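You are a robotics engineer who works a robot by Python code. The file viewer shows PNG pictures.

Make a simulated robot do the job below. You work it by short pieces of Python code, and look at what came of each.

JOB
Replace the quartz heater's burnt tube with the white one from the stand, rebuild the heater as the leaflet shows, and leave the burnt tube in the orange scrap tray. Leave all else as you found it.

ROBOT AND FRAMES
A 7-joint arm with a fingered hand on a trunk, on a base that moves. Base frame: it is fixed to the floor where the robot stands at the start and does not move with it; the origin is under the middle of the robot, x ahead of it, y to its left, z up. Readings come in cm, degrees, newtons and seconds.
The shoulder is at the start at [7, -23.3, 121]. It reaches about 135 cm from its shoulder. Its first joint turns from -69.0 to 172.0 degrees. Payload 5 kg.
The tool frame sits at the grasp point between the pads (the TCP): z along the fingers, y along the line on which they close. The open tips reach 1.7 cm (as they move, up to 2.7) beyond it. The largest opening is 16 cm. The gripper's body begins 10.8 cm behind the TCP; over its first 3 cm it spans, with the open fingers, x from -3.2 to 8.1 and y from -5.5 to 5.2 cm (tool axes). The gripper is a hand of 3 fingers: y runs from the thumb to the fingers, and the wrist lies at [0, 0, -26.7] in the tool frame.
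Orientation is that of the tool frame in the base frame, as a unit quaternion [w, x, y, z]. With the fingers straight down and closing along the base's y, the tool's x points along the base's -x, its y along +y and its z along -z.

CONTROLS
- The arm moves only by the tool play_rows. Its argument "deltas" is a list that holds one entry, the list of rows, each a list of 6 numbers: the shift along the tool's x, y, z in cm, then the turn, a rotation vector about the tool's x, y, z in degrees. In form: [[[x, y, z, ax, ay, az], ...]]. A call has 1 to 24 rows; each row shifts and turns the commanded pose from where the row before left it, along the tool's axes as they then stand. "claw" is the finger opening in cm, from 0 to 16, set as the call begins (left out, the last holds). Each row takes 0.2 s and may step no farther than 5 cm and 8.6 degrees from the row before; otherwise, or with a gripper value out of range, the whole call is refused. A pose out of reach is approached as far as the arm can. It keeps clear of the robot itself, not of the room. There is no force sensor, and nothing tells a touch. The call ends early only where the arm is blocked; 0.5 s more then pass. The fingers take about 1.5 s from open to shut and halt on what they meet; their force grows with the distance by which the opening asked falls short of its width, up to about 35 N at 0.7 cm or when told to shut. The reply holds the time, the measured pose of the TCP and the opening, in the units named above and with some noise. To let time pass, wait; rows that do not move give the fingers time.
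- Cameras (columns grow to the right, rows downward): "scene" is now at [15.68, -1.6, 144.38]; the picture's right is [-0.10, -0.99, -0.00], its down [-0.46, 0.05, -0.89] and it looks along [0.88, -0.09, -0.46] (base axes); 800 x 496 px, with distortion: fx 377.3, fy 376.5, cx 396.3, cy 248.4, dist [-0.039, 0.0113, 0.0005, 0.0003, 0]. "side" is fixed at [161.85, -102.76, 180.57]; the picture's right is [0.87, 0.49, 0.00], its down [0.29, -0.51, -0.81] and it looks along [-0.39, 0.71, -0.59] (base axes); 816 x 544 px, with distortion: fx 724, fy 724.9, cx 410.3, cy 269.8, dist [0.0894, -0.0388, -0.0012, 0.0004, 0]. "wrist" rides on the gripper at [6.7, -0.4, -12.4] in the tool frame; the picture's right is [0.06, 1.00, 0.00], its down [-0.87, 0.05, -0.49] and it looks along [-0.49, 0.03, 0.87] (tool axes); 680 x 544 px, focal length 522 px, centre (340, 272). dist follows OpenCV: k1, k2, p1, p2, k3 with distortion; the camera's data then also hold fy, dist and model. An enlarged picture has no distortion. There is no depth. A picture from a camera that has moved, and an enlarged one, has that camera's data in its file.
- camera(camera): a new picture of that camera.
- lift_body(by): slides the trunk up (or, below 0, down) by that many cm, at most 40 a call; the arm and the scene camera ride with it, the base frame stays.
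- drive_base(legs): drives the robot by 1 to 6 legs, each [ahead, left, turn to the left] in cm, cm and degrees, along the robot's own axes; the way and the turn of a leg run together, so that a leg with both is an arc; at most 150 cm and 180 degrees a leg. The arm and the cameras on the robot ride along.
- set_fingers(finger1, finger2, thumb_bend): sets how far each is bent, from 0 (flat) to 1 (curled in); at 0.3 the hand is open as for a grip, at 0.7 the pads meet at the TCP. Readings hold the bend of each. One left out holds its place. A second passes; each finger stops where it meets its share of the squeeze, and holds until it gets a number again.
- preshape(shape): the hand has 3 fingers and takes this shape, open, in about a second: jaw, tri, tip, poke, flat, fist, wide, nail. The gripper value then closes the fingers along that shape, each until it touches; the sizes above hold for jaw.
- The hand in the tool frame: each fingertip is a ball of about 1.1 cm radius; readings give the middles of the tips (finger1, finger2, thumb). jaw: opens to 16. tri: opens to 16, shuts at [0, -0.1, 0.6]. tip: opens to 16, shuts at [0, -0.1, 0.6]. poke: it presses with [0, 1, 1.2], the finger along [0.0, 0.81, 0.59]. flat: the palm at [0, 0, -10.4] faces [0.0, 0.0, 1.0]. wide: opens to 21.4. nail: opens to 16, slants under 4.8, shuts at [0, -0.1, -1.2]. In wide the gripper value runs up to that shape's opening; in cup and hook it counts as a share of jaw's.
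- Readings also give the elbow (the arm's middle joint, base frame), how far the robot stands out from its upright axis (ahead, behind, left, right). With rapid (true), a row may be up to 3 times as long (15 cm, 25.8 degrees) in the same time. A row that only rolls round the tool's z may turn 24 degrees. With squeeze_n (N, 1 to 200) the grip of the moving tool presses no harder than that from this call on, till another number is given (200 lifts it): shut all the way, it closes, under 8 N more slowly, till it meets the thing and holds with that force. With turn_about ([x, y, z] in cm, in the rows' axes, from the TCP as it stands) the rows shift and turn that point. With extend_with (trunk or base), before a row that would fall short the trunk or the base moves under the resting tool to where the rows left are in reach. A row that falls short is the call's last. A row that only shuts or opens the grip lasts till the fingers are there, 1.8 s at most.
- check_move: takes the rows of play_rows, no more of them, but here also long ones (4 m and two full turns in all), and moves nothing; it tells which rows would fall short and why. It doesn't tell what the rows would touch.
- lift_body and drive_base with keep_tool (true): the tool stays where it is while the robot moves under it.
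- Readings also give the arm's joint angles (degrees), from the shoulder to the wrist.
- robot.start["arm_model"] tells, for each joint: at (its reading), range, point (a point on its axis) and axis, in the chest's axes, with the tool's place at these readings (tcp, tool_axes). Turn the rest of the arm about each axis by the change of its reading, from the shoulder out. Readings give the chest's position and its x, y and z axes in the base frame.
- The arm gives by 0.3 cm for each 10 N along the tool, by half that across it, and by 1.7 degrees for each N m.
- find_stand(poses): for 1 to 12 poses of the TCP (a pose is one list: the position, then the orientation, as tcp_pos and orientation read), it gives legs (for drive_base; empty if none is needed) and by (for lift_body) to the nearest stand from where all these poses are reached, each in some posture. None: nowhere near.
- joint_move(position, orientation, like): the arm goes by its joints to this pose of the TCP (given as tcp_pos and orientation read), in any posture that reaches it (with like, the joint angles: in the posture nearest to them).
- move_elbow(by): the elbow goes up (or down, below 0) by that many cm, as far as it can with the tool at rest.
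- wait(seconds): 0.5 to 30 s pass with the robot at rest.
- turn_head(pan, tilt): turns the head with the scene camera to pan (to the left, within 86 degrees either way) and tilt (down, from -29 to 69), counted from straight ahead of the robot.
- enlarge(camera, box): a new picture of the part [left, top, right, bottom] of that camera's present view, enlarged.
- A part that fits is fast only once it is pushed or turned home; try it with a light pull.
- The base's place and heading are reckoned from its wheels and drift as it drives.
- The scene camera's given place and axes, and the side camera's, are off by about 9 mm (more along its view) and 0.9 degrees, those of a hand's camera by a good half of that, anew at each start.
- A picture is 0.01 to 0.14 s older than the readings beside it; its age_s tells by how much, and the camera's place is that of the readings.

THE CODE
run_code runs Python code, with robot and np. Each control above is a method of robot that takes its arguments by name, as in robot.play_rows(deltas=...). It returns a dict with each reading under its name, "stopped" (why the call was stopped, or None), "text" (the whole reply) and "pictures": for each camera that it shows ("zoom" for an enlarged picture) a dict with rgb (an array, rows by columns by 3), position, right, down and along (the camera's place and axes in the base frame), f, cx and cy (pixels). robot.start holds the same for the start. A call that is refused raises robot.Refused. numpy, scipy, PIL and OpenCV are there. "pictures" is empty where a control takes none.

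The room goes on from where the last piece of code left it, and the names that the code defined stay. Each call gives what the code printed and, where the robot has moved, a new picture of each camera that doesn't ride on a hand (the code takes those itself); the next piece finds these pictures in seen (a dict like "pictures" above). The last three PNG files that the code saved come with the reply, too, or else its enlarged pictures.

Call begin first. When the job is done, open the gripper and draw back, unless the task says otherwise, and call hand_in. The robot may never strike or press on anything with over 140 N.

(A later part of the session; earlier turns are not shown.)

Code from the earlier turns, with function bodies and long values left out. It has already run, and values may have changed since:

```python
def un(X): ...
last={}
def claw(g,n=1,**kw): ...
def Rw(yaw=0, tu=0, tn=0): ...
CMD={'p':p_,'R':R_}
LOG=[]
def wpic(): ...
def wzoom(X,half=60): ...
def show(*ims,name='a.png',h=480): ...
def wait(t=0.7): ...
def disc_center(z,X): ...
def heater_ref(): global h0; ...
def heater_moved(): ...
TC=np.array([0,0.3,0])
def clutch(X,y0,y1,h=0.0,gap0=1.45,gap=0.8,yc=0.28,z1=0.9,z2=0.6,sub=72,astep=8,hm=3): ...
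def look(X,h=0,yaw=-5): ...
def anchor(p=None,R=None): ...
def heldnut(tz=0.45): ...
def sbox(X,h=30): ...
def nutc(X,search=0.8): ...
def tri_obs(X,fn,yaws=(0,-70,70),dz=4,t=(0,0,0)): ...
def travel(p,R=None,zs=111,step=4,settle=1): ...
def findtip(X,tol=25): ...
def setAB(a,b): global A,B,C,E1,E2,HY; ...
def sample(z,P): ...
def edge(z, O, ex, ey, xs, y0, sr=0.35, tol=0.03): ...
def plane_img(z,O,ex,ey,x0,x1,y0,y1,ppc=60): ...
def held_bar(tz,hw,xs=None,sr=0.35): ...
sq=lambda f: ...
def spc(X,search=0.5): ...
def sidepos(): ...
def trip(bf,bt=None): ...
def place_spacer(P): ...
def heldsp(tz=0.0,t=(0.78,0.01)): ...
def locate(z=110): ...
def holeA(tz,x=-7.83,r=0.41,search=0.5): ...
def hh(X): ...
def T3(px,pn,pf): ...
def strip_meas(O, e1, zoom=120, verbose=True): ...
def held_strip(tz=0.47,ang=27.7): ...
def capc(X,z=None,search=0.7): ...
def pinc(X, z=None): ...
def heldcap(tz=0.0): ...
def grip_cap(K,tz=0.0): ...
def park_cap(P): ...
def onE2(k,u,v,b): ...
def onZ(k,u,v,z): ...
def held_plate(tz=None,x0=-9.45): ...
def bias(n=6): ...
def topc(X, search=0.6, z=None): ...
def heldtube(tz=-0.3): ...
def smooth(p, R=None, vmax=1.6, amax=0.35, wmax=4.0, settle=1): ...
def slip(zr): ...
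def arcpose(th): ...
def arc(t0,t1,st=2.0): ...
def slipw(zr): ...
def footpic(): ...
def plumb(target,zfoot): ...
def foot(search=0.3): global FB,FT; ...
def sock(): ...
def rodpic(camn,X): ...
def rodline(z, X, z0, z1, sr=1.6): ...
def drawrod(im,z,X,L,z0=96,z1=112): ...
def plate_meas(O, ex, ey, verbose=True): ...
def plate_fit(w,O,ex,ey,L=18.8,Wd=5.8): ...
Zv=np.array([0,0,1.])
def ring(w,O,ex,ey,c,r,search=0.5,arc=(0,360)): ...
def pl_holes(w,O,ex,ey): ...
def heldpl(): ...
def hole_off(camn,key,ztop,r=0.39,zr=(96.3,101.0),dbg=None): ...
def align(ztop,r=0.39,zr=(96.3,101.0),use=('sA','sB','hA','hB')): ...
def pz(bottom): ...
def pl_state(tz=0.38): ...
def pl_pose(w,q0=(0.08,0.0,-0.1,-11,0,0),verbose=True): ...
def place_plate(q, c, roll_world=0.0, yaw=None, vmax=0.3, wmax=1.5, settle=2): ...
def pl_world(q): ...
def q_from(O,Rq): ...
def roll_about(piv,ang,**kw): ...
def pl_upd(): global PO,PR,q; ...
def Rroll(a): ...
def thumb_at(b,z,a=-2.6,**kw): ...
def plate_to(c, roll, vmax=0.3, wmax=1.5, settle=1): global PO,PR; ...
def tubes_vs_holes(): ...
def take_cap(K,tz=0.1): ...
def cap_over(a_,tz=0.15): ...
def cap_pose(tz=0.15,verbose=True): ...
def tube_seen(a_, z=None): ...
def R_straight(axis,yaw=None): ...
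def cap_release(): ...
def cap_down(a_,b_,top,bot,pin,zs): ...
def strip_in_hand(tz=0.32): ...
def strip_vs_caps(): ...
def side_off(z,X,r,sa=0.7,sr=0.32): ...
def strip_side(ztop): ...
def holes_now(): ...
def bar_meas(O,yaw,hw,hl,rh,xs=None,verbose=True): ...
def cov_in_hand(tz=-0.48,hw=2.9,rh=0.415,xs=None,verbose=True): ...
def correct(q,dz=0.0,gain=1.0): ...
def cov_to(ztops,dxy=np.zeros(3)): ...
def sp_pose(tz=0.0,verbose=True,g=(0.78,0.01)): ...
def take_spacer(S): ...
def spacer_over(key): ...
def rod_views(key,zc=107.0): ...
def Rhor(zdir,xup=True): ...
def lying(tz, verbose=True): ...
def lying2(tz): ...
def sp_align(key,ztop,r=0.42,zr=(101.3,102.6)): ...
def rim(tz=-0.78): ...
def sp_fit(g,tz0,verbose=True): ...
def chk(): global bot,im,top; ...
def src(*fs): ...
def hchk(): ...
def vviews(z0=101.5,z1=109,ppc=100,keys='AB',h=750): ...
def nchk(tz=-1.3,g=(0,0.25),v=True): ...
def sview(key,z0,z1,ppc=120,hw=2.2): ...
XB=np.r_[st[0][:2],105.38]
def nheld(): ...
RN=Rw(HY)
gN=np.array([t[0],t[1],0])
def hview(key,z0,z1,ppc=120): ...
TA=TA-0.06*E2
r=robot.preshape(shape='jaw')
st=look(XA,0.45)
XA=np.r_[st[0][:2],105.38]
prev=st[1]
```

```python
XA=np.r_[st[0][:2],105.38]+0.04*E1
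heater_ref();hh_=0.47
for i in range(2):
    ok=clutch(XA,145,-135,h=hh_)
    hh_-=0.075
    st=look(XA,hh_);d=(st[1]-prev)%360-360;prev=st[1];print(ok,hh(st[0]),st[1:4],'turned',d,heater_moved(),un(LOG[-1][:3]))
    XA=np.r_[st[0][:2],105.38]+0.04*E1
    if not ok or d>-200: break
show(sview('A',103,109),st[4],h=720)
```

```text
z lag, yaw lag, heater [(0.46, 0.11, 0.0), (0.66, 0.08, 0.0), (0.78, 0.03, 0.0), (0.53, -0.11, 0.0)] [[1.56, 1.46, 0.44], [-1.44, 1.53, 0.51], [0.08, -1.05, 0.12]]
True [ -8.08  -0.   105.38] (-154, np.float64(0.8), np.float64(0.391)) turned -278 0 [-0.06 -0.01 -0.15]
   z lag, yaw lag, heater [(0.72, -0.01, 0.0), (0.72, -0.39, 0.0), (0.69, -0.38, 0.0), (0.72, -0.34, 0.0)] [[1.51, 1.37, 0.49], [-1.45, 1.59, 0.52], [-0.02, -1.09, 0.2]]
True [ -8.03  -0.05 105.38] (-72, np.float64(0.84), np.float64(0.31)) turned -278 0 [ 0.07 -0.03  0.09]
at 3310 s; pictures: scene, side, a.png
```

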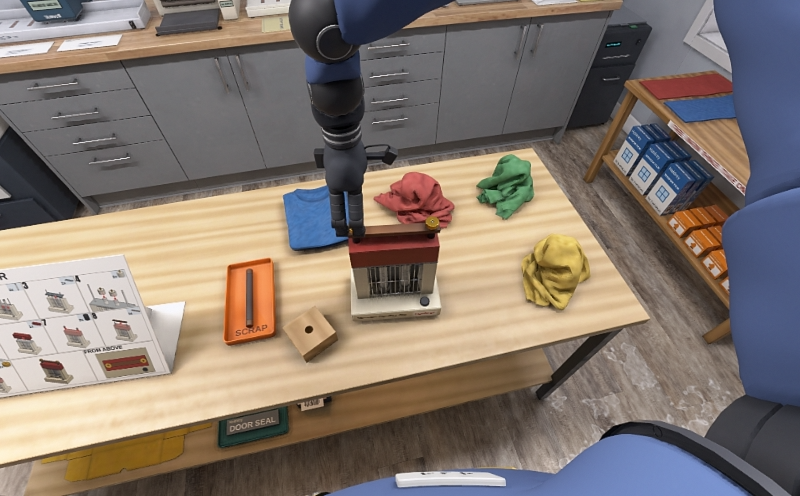

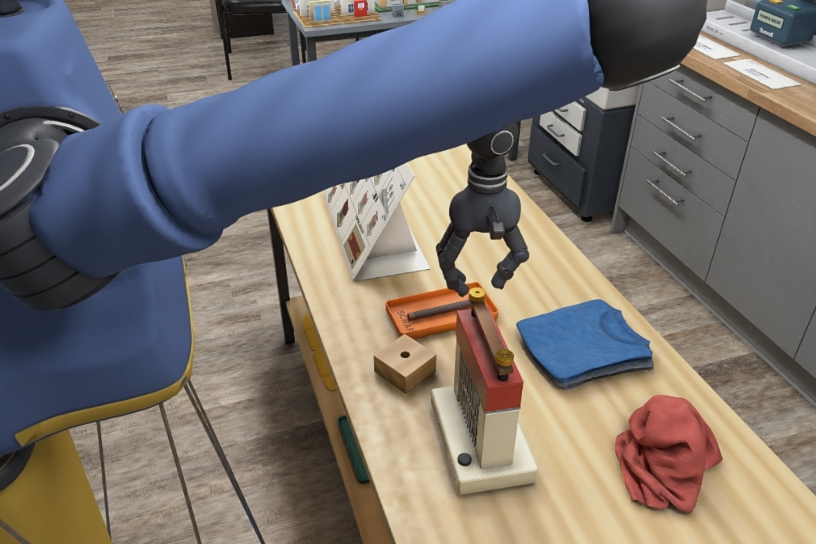

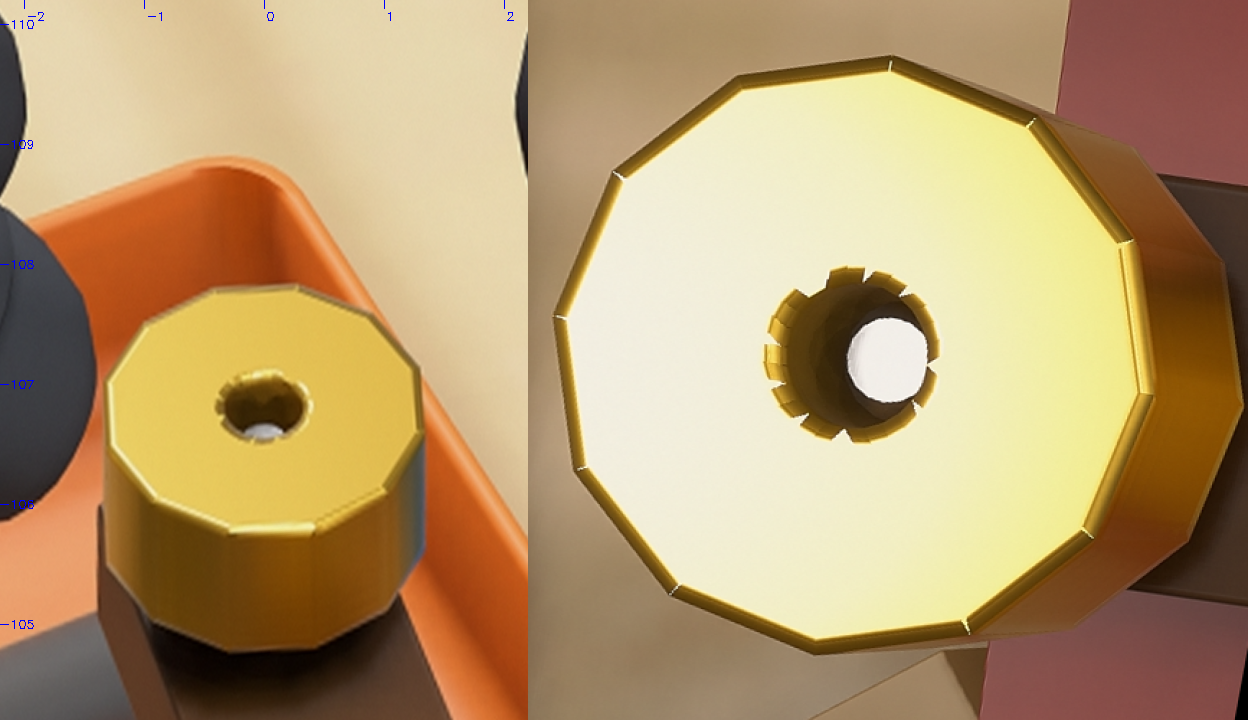

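```python
hh_=0.36
for i in range(3):
    ok=clutch(XA,145,-135,h=hh_)
    hh_-=0.075
    st=look(XA,hh_);d=(st[1]-prev)%360-360;prev=st[1];print(ok,hh(st[0]),st[1:4],'turned',d,heater_moved(),un(LOG[-1][:3]))
    XA=np.r_[st[0][:2],105.38]+0.04*E1
    if not ok or d>-200: break
show(sview('A',103,109),st[4],h=720)
```

```text
z lag, yaw lag, heater [(0.42, -0.01, 0.0), (0.38, -0.65, 0.0), (0.39, -0.23, 0.0), (0.44, -0.34, 0.0)] [[1.53, 1.72, 0.57], [-1.51, 1.75, 0.62], [-0.04, -1.9, 0.49]]
True [ -7.94   0.   105.38] (10, np.float64(0.93), np.float64(0.246)) turned -278 0 [-0.02 -0.    0.21]
   z lag, yaw lag, heater [(0.61, -0.48, 0.0), (0.64, -0.29, 0.0), (0.53, -0.23, 0.0), (0.36, -0.34, 0.0)] [[1.45, 1.71, 0.59], [-1.47, 1.75, 0.56], [0.0, -1.83, 0.42]]
True [ -7.94  -0.13 105.38] (96, np.float64(0.92), np.float64(0.167)) turned -274 0 [0.04 0.06 0.27]
   z lag, yaw lag, heater [(0.49, -0.59, 0.0), (0.5, -0.54, 0.0), (0.58, -0.74, 0.0), (0.59, -0.45, 0.0)] [[1.52, 1.72, 0.54], [-1.37, 1.72, 0.55], [-0.02, -1.84, 0.36]]
True [ -7.92  -0.12 105.38] (-178, np.float64(0.8), np.float64(0.091)) turned -274 0 [0.08 0.15 0.23]
at 3390 s; pictures: scene, side, a.png
```

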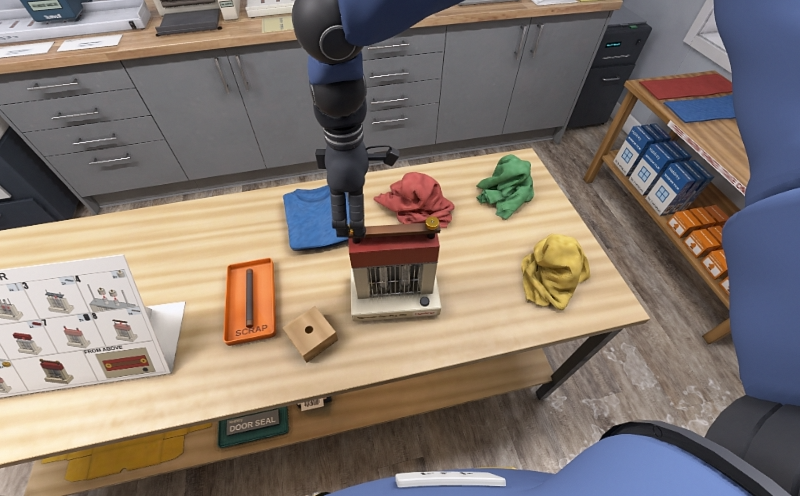

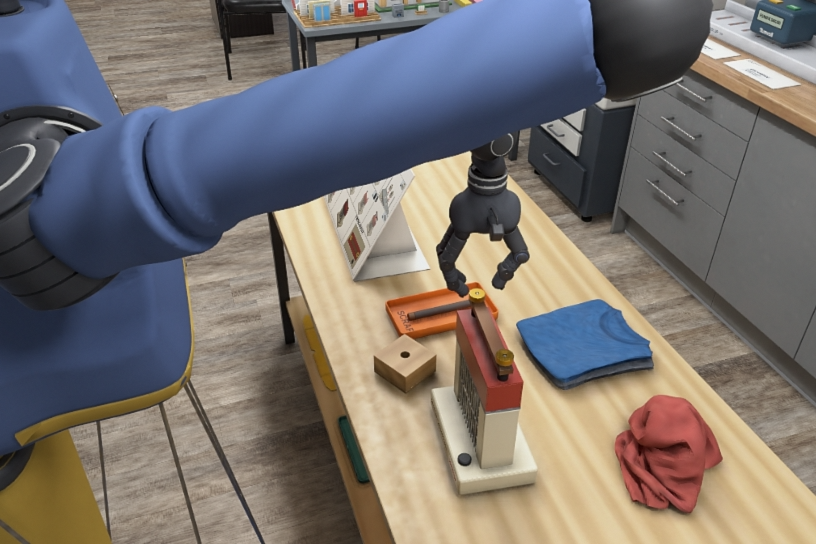

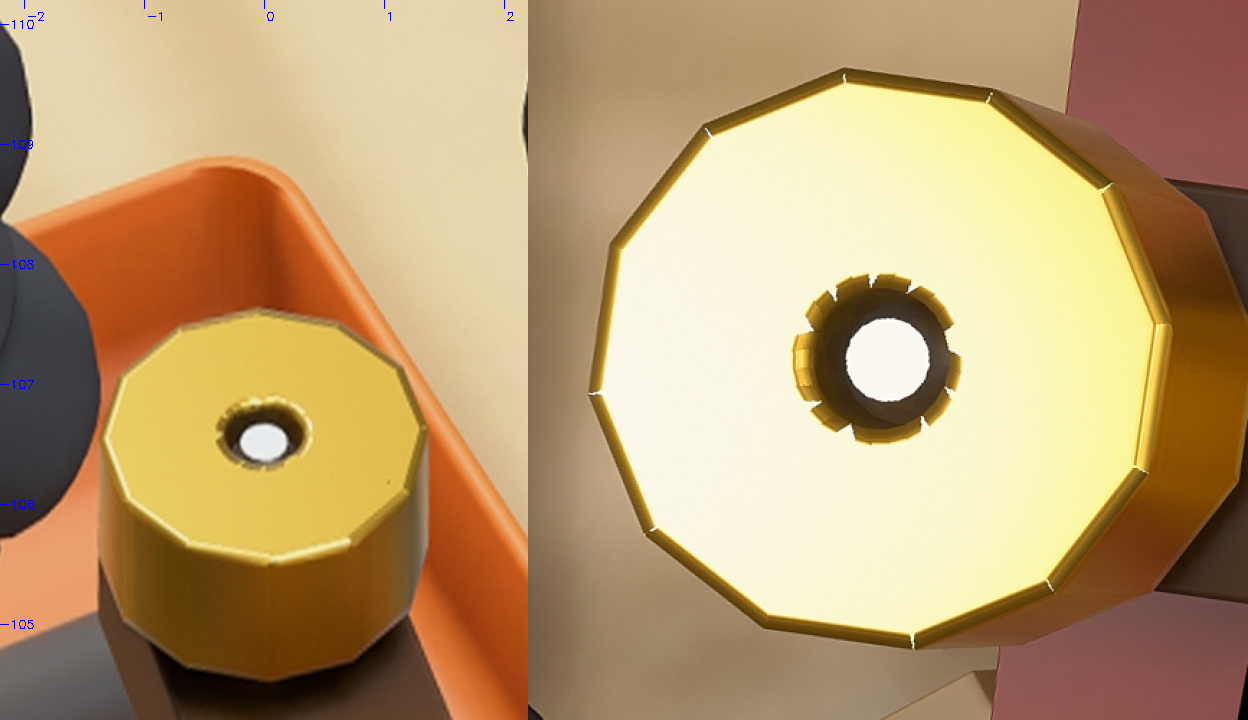

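```python
heater_ref()
ok=clutch(XA,120,-110,h=0.13,sub=16,hm=2)
st=look(XA,0.05);d=(st[1]-prev)%360-360;prev=st[1];print(ok,hh(st[0]),st[1:4],'turned',d,heater_moved(),un(LOG[-1][:3]))
show(sview('A',103,109),st[4],h=720)
```

```text
z lag, yaw lag, heater [(0.65, -0.77, 0.0), (0.63, -0.54, 0.0), (0.52, -0.53, 0.0), (0.74, -0.25, 0.0), (0.66, -0.51, 0.0), (0.62, -0.45, 0.0), (0.56, -0.44, 0.0), (0.54, -0.47, 0.0), (0.42, -0.4, 0.0), (0.42, -0.48, 0.0), (0.41, -0.32, 0.0), (0.4, -0.56, 0.0), (0.52, -0.36, 0.0), (0.5, -0.38, 0.0), (0.54, -0.38, 0.0)] [[1.48, 1.79, 0.55], [-1.56, 1.73, 0.59], [-0.01, -1.91, 0.49]]
True [ -7.92  -0.19 105.38] (112, np.float64(0.87), np.float64(0.075)) turned -70 0 [0.09 0.18 0.18]
at 3419 s; pictures: scene, side, a.png
```

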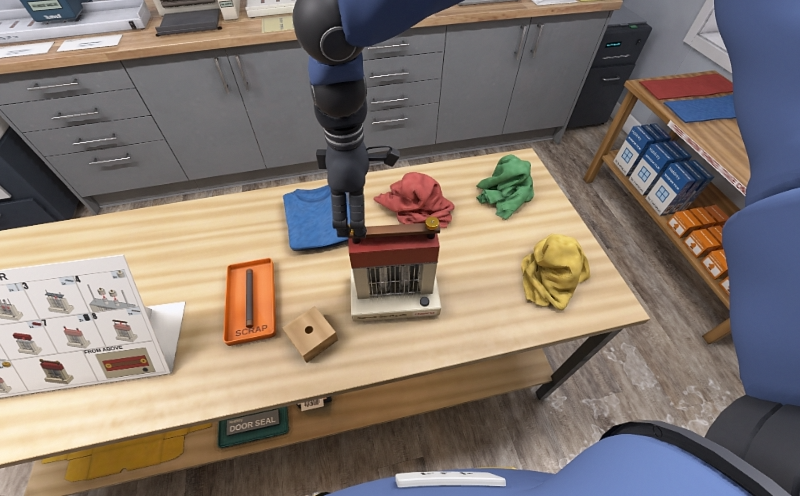

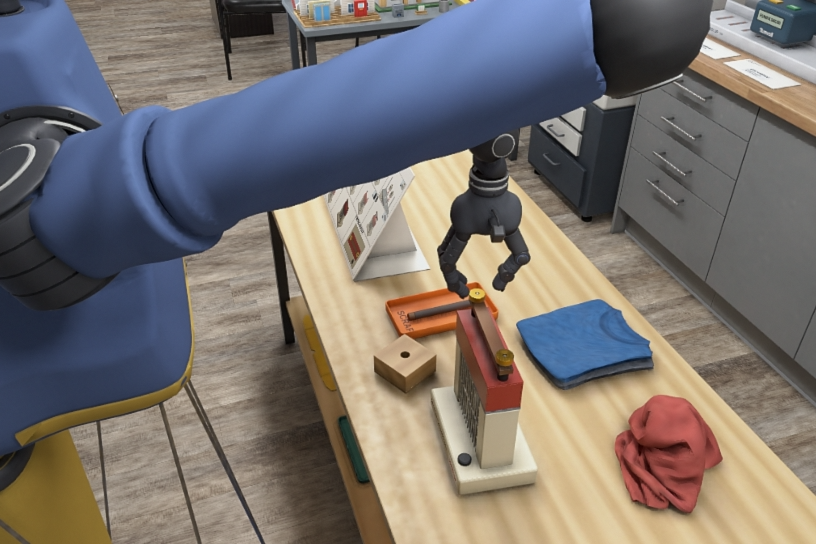

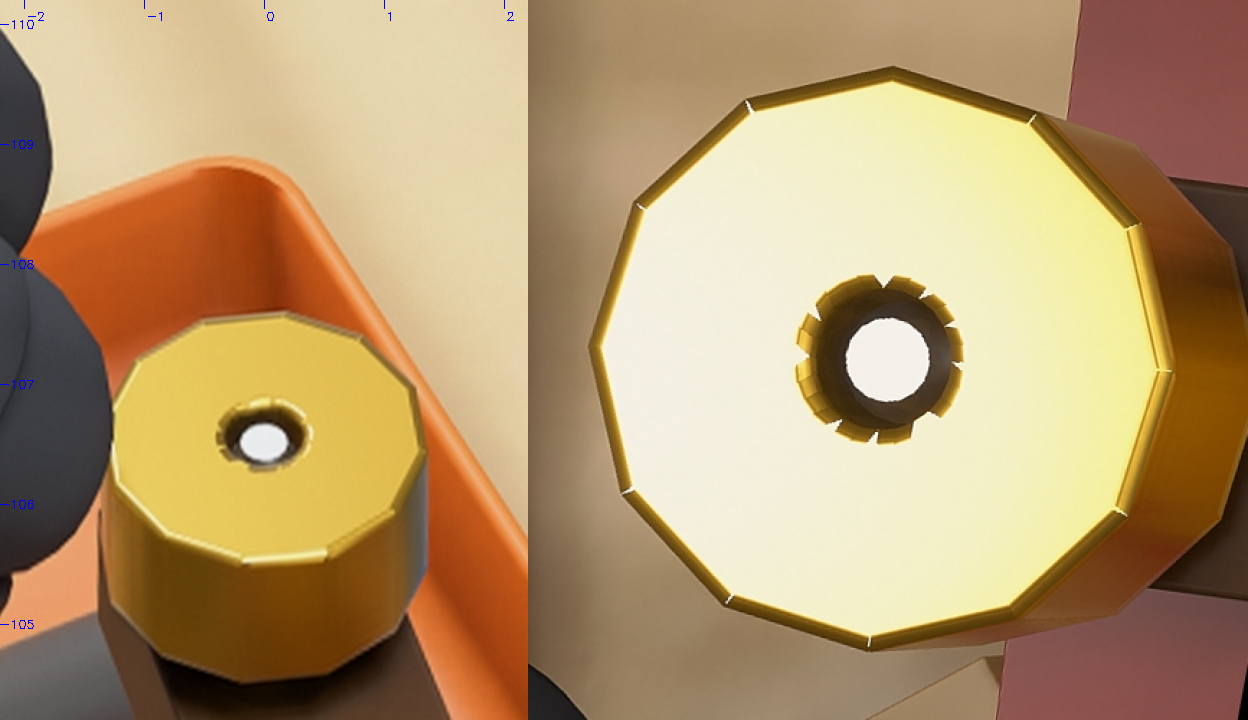

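```python
stA=st
smooth(np.r_[CMD['p'][:2],110.5]);anchor()
smooth(np.r_[XB[:2],109.5]-Rw(HY-5)@TC,Rw(HY-5))
st=look(XB,0.1);print(hh(st[0]),st[1:4],un(LOG[-1][:3]));prev=st[1]
XB=np.r_[st[0][:2],105.38]+0.04*E1
heater_ref()
ok=clutch(XB,120,-110,h=0.2,sub=16,hm=2)
st=look(XB,0.05);d=(st[1]-prev)%360-360;prev=st[1];print(ok,hh(st[0]),st[1:4],'turned',d,heater_moved(),un(LOG[-1][:3]))
show(sview('B',103,109),st[4],h=720)
```

```text
anchor [ 0.02 -0.02 -0.03] [-0.17  0.19 -0.18] [115.3, 23.0, -116.9, 119.1, -64.5, 12.4, 16.0]
[  7.65   0.1  105.38] (34, np.float64(0.94), np.float64(0.102)) [-0.05  0.08 -0.  ]
   z lag, yaw lag, heater [(0.52, 0.2, 0.0), (0.42, 0.07, 0.0), (0.57, 0.3, 0.0), (0.51, 0.45, 0.0), (0.48, 0.52, 0.0), (0.44, 0.14, 0.0), (0.44, 0.18, 0.0), (0.51, 0.05, 0.0), (0.44, 0.37, 0.0), (0.55, 0.33, 0.0), (0.35, 0.42, 0.0), (0.47, 0.43, 0.0), (0.36, 0.26, 2.0), (0.39, 0.45, 0.0), (0.42, -0.04, 0.0)] [[1.46, 1.61, 0.61], [-1.46, 1.79, 0.59], [-0.06, -1.98, 0.54]]
True [  7.68   0.15 105.38] (-82, np.float64(0.78), np.float64(0.073)) turned -116 0 [-0.02  0.17  0.11]
at 3457 s; pictures: scene, side, a.png
```

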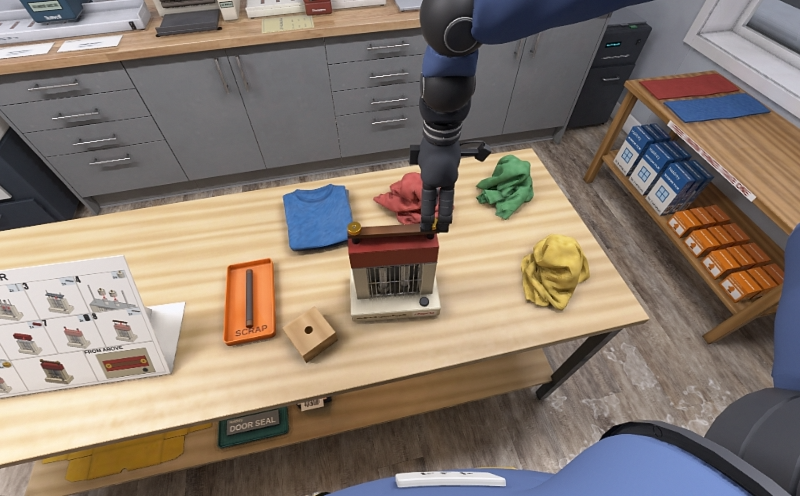

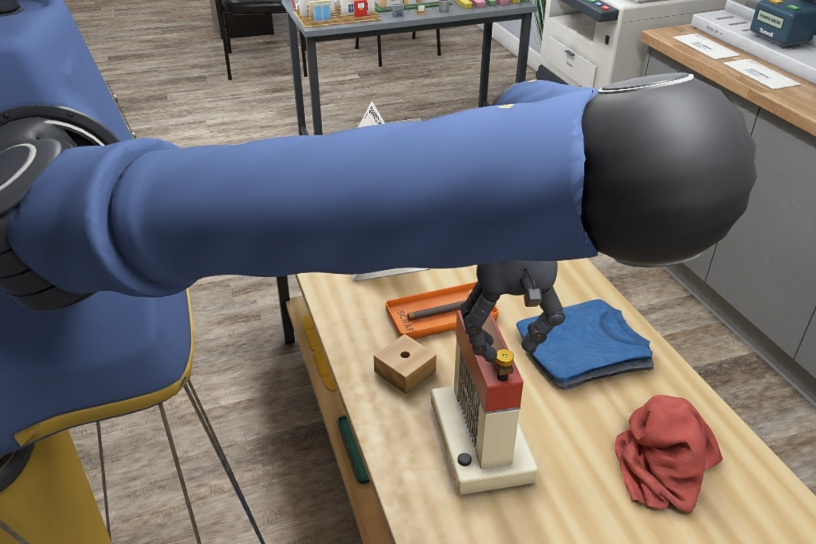

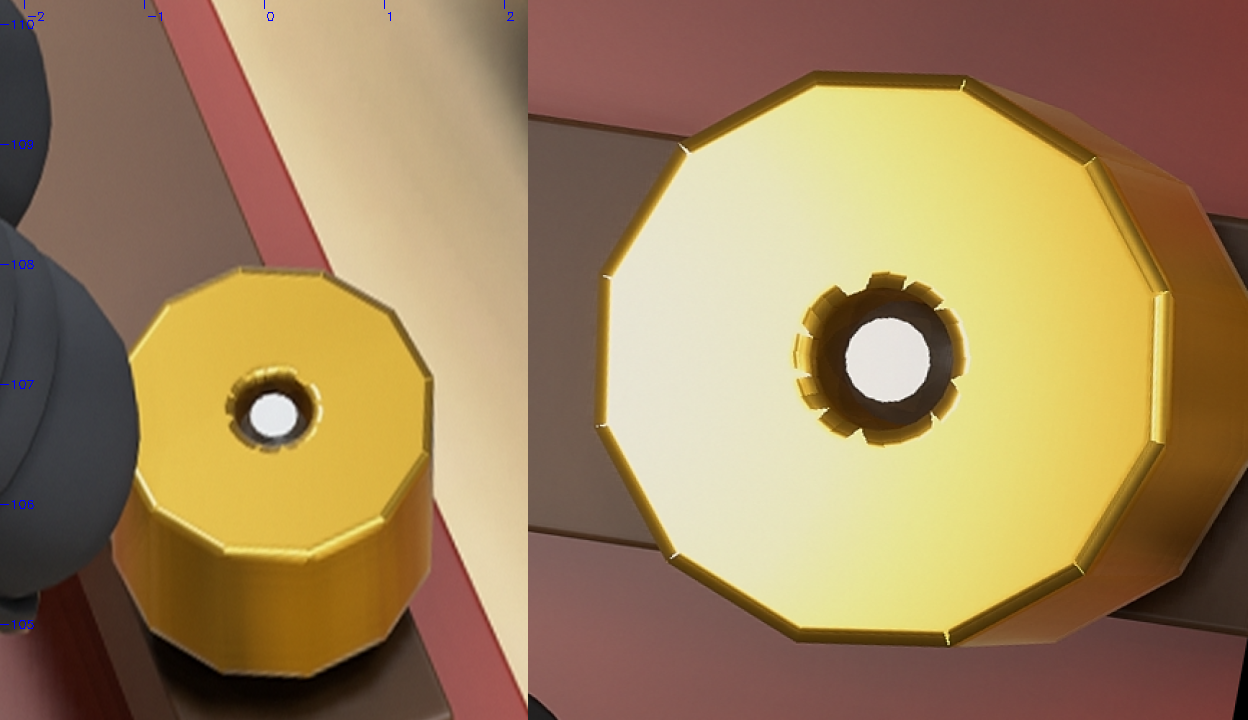

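```python
XB=np.r_[st[0][:2],105.38]+0.04*E1
heater_ref()
ok=clutch(XB,70,-70,h=0.0,sub=14,hm=2,gap0=1.6,gap=0.9,z1=0.75,z2=0.35)
st=look(XB,0.05);d=(st[1]-prev+90)%360-90;d=d-360 if d>30 else d;prev=st[1];print(ok,hh(st[0]),st[1:4],'turned',d,heater_moved(),un(LOG[-1][:3]),LOG[-1][3:])
show(sview('B',103,109),st[4],h=720)
```

```text
z lag, yaw lag, heater [(0.86, 0.24, 0.0), (0.91, 0.36, 0.0), (0.99, 0.61, 0.0), (0.88, 0.51, 0.0), (0.95, 0.61, 0.0), (0.84, 0.91, 0.0), (0.91, 0.69, 0.0), (0.99, 0.73, 0.0), (0.87, 0.82, 1.0), (0.87, 0.35, 2.0)] [[1.48, 0.35, 0.03], [-1.56, 2.05, 0.41], [0.04, -0.85, -0.14]]
True [  7.81  -0.01 105.38] (-160, np.float64(0.75), np.float64(0.055)) turned -78 0 [-0.11  0.2   0.26] [ 0.26 -0.01 -0.29]
at 3481 s; pictures: scene, side, a.png
```

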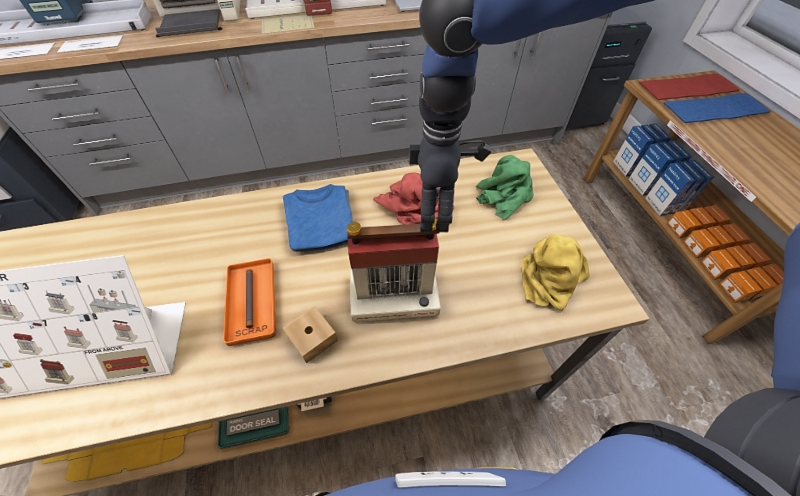

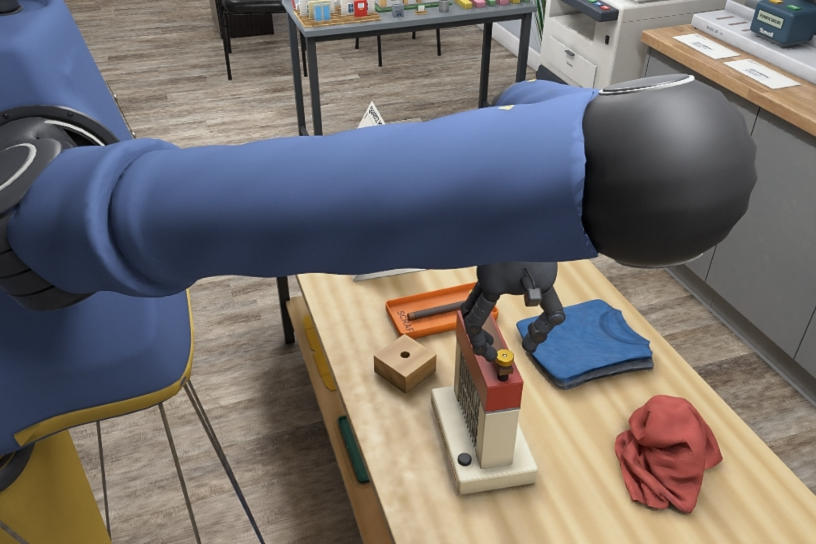

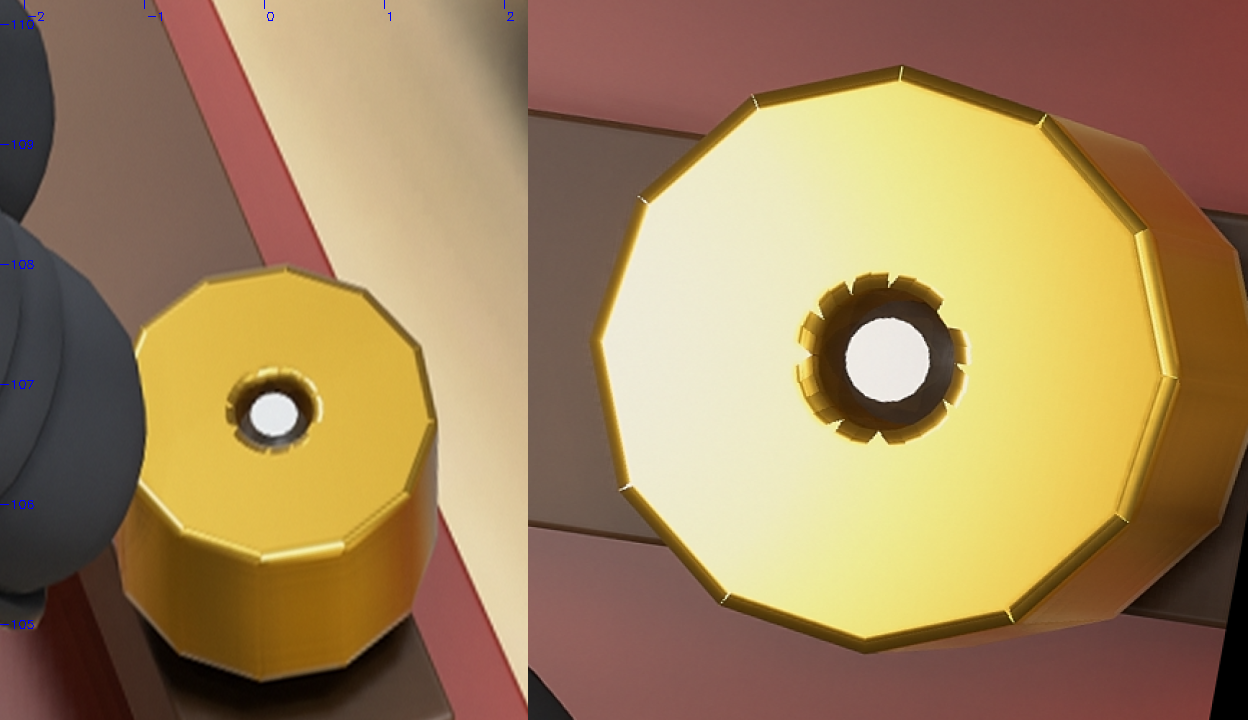

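```python
stB=st
smooth(np.r_[CMD['p'][:2],110.5]);anchor()
smooth(np.r_[XA[:2],109.5]-Rw(HY-5)@TC,Rw(HY-5))
st=look(XA,0.1);print(hh(st[0]),st[1:4],un(LOG[-1][:3]));prev=st[1]
XA=np.r_[st[0][:2],105.38]+0.04*E1
heater_ref()
ok=clutch(XA,70,-70,h=0.0,sub=14,hm=2,gap0=1.6,gap=0.9,z1=0.75,z2=0.35)
st=look(XA,0.05);d=(st[1]-prev)%360;d=d-360 if d>30 else d;prev=st[1];print(ok,hh(st[0]),st[1:4],'turned',d,heater_moved(),un(LOG[-1][:3]),LOG[-1][3:])
show(sview('A',103,109),st[4],h=720)
```

```text
anchor [0.06 0.16 0.01] [ 0.19  0.17 -0.29] [115.3, 40.4, -117.7, 125.8, -70.4, 8.9, 4.9]
[ -7.94   0.03 105.38] (112, np.float64(0.89), np.float64(0.076)) [-0.11  0.    0.08]
   z lag, yaw lag, heater [(0.51, 0.58, 0.0), (0.42, 0.13, 0.0), (0.42, 0.25, 0.0), (0.26, 0.29, 0.0), (0.3, 0.35, 0.0), (0.34, 0.66, 0.0), (0.23, 0.69, 0.0), (0.3, 0.4, 0.0), (0.25, 0.66, 0.0), (0.32, 0.61, 0.0)] [[1.44, 1.33, 0.5], [-1.48, 1.89, 0.67], [-0.04, -1.86, 0.41]]
True [ -7.78  -0.06 105.38] (-8, np.float64(0.89), np.float64(0.052)) turned -120 1 [ 0.02 -0.02  0.09] [ 0.26  0.25 -0.03]
at 3514 s; pictures: scene, side, a.png
```

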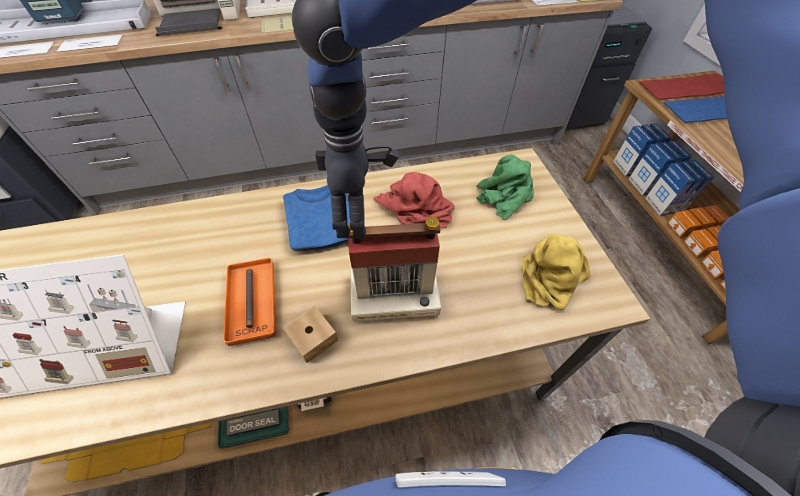

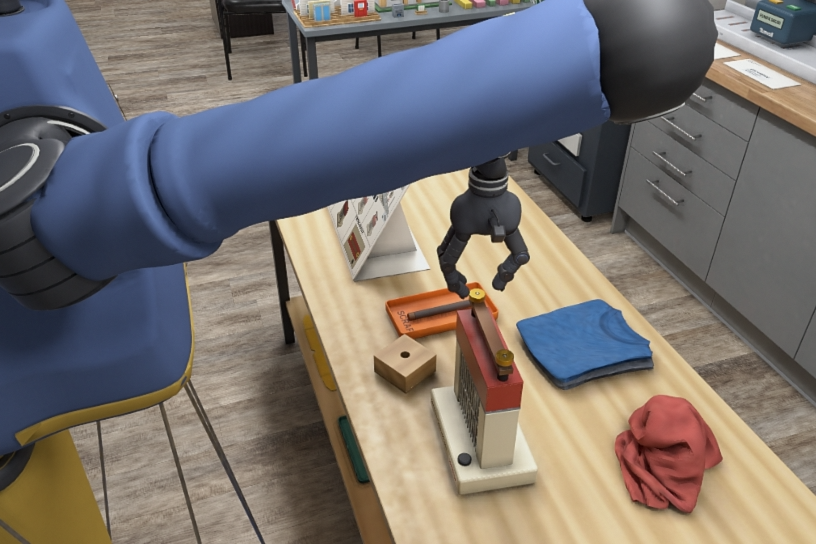

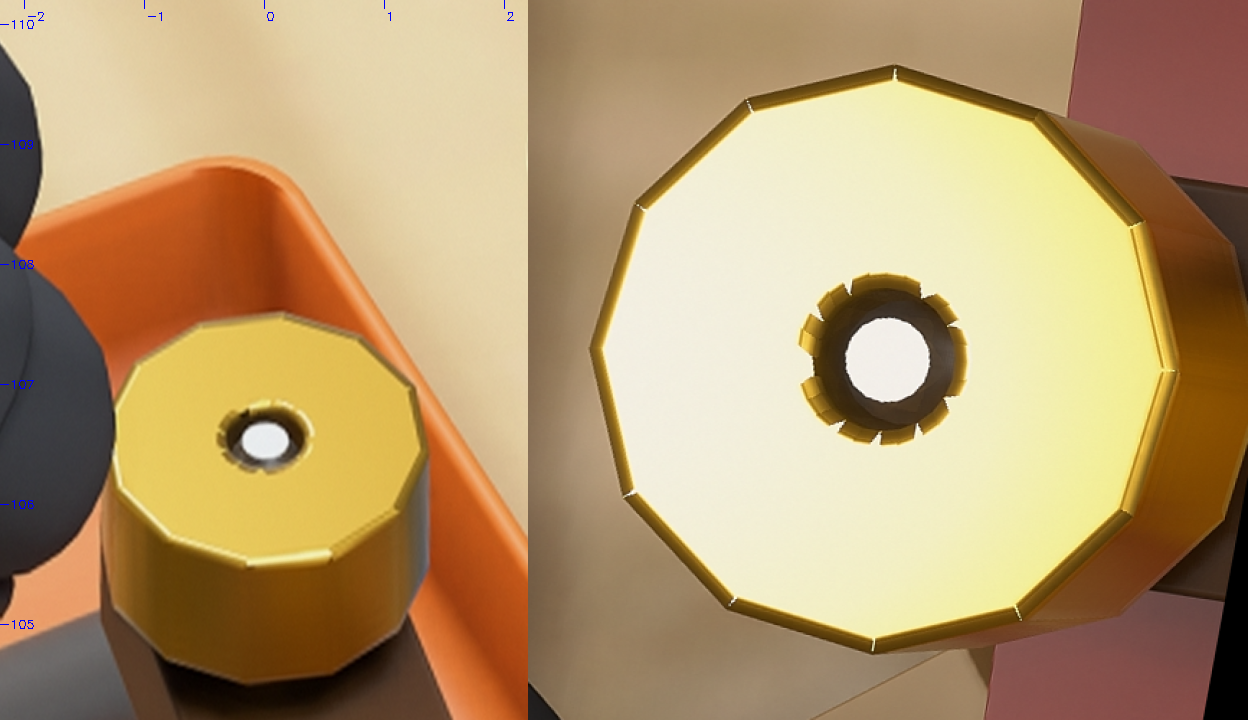

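```python
XA=np.r_[st[0][:2],105.38]+0.04*E1
heater_ref()
ok=clutch(XA,50,-40,h=0.0,sub=10,hm=2,gap0=1.6,gap=0.9,z1=0.75,z2=0.35)
st=look(XA,0.05);d=(st[1]-prev)%360;d=d-360 if d>30 else d;prev=st[1];print(ok,hh(st[0]),st[1:4],'turned',d,heater_moved(),un(LOG[-1][:3]),LOG[-1][3:])
show(sview('A',103,109),st[4],h=720)
```

```text
z lag, yaw lag, heater [(0.3, 0.41, 0.0), (0.28, 0.23, 0.0), (0.12, 0.38, 0.0), (0.29, 0.38, 0.0), (0.14, 0.35, 0.0), (0.09, 0.66, 0.0), (0.19, 0.05, 2.0), (0.17, 0.33, 13.0)] [[1.54, 0.38, 0.28], [-1.5, 2.36, 0.6], [0.02, -1.67, 0.34]]
False [ -8.1   -0.02 105.38] (-14, np.float64(0.92), np.float64(0.049)) turned -6 18 [-0.23  0.17  0.09] [ 0.11  0.2  -0.18]
at 3535 s; pictures: scene, side, a.png
```

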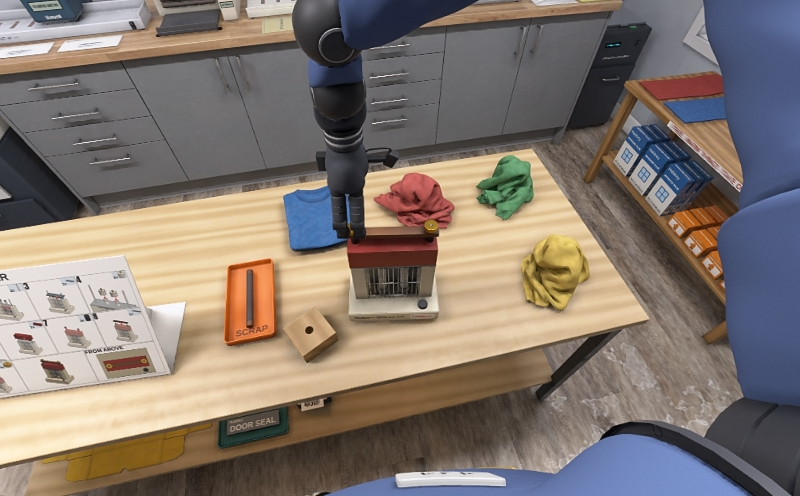

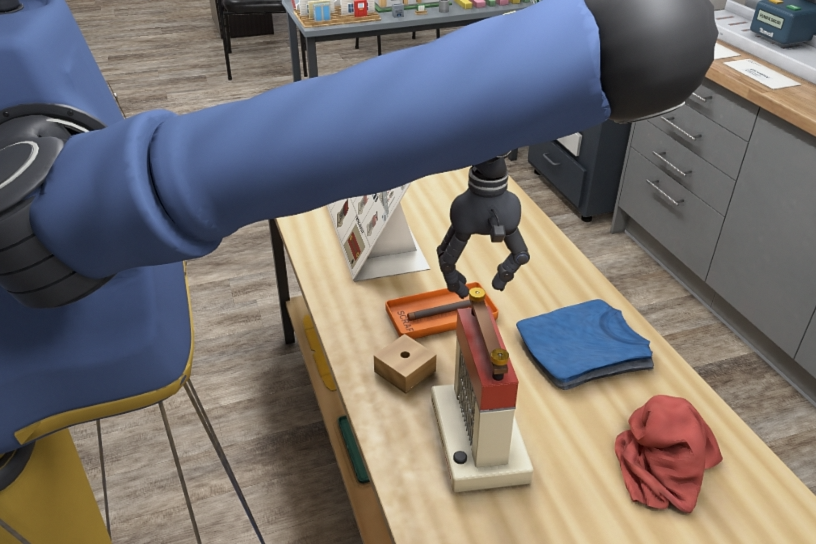

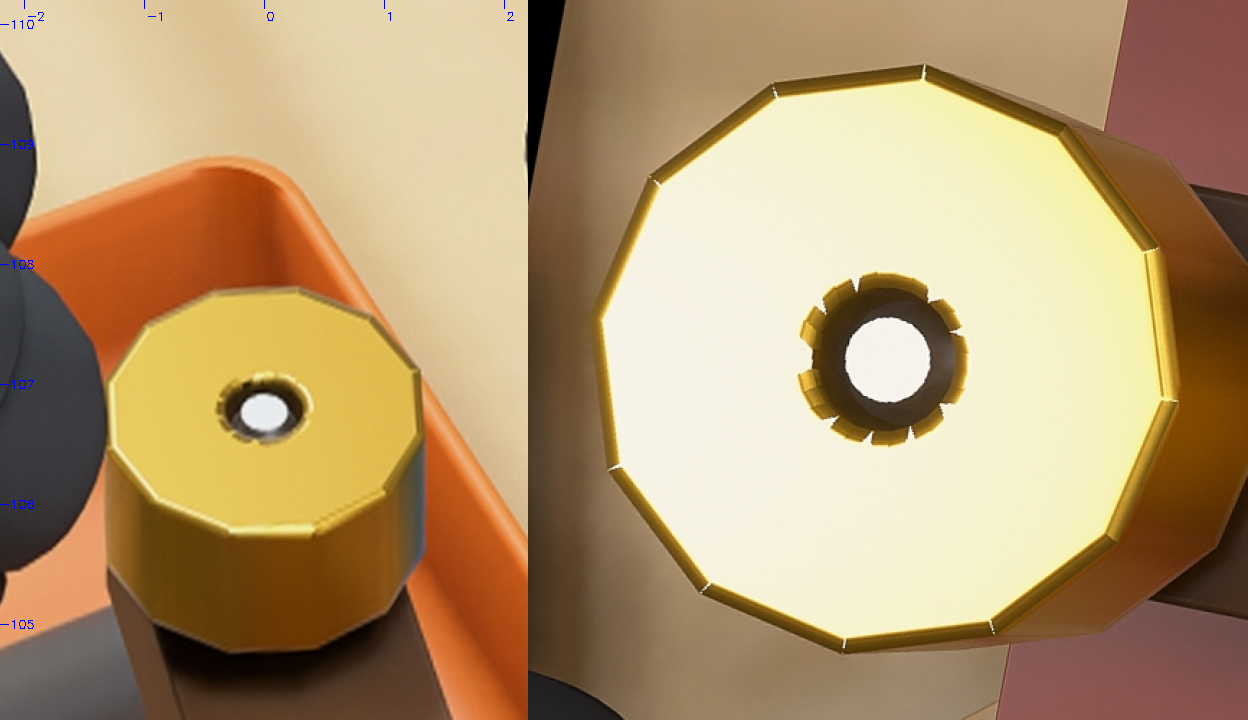

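```python
stA=st;XA=np.r_[st[0][:2],105.38]+0.04*E1
smooth(np.r_[CMD['p'][:2],110.5]);anchor()
Xg=XB-0.9*E2-0.35*E1
smooth(np.r_[Xg[:2],110.0]-Rw(HY-5)@TC,Rw(HY-5),settle=3)
z=wzoom(Xg,80);c=disc_center(z,Xg);print(hh(c))
Xg=np.r_[c[:2],105.38]
st=look(Xg,0.1);print(hh(st[0]),st[1:4],un(LOG[-1][:3]));prev=st[1]
XB=np.r_[st[0][:2],105.38]+0.04*E1
d=un(XB-XA);print('yaw',np.degrees(np.arctan2(d[1],d[0])),un(XA),un(XB))
show(wpic(),st[4],h=600)
```

```text
anchor [0.02 0.1  0.01] [-0.06  0.22 -0.18] [114.2, 23.5, -115.7, 119.1, -65.8, 11.7, 15.6]
[  7.31  -0.51 105.38]
[  7.28  -0.45 105.38] (-162, np.float64(0.69), np.float64(0.06)) [-0.07  0.04 -0.05]
yaw -9.891239658282341 [102.47  74.28 105.38] [117.62  71.64 105.38]
at 3545 s; pictures: scene, side, a.png
```

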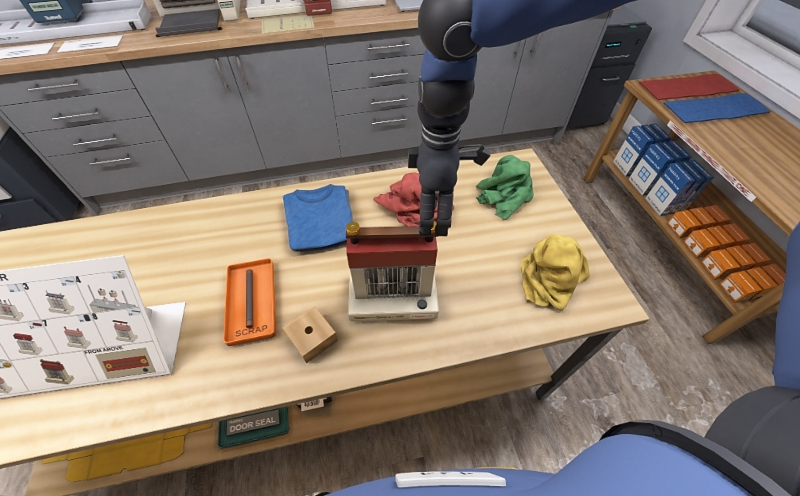

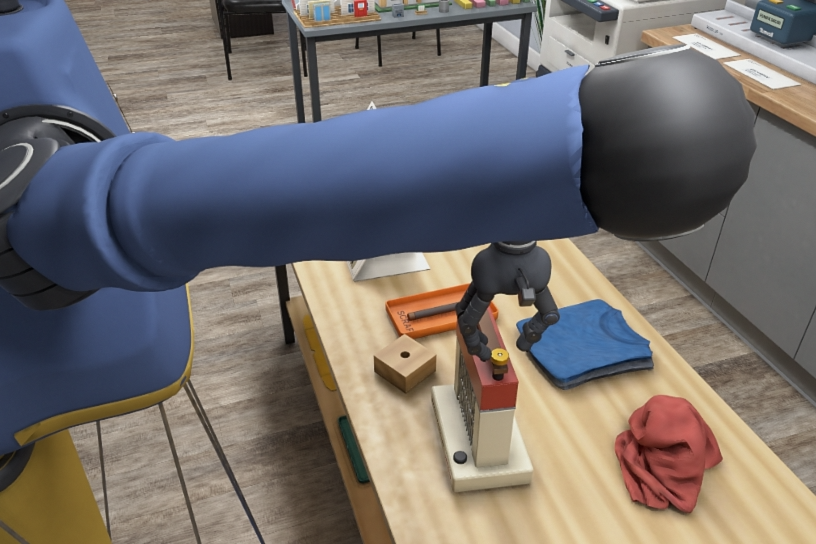

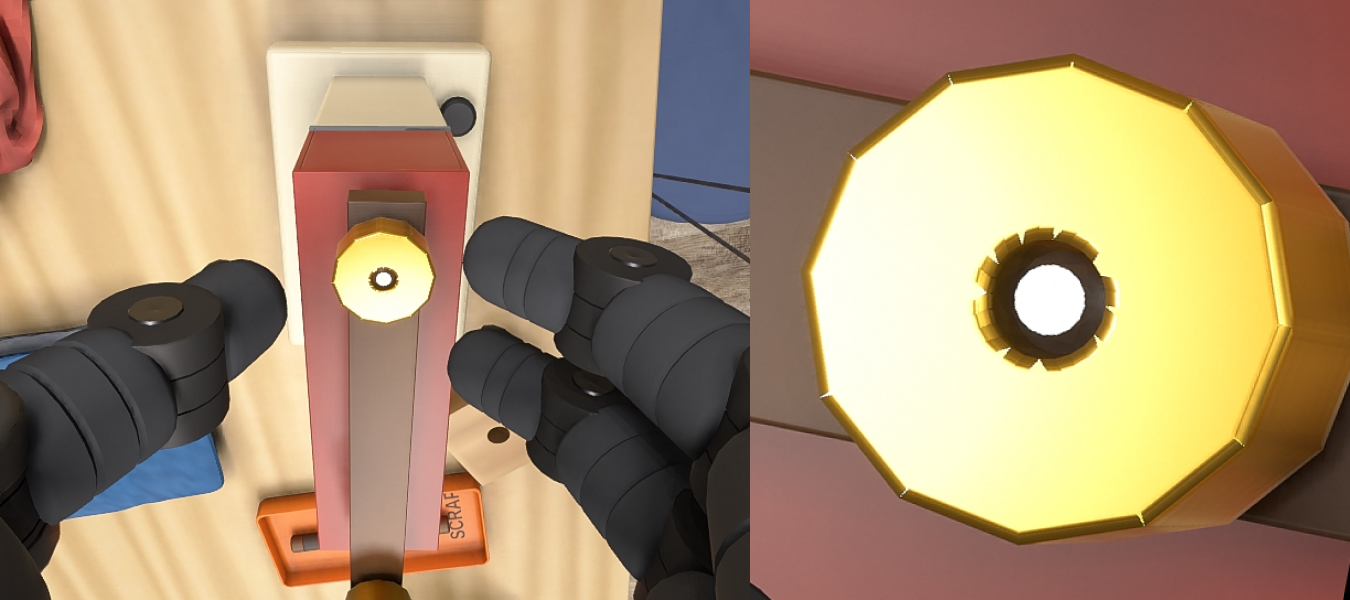

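```python
heater_ref()
ok=clutch(XB,50,0,h=0.0,sub=7.5,hm=1,gap0=1.6,gap=0.9,z1=0.75,z2=0.38)
st=look(XB,0.05);d=(st[1]-prev)%360;d=d-360 if d>30 else d;prev=st[1];print(ok,hh(st[0]),st[1:4],'turned',d,heater_moved(),un(LOG[-1][:3]),LOG[-1][3:])
show(wpic(),st[4],h=600)
```

```text
z lag, yaw lag, heater [(0.37, 0.43, 0.0), (0.17, 0.32, 0.0), (0.25, 0.15, 0.0), (0.07, 0.37, 0.0), (0.16, 0.22, 1.0), (0.07, 0.3, 1.0), (0.1, 0.56, 2.0)] [[1.56, 0.84, 0.33], [-1.56, 2.32, 0.55], [0.0, -1.68, 0.44]]
False [  7.34  -0.6  105.38] (-162, np.float64(0.71), np.float64(0.06)) turned 0 2 [-0.1  -0.08  0.04] [ 0.15 -0.21  0.13]
at 3563 s; pictures: scene, side, a.png
```

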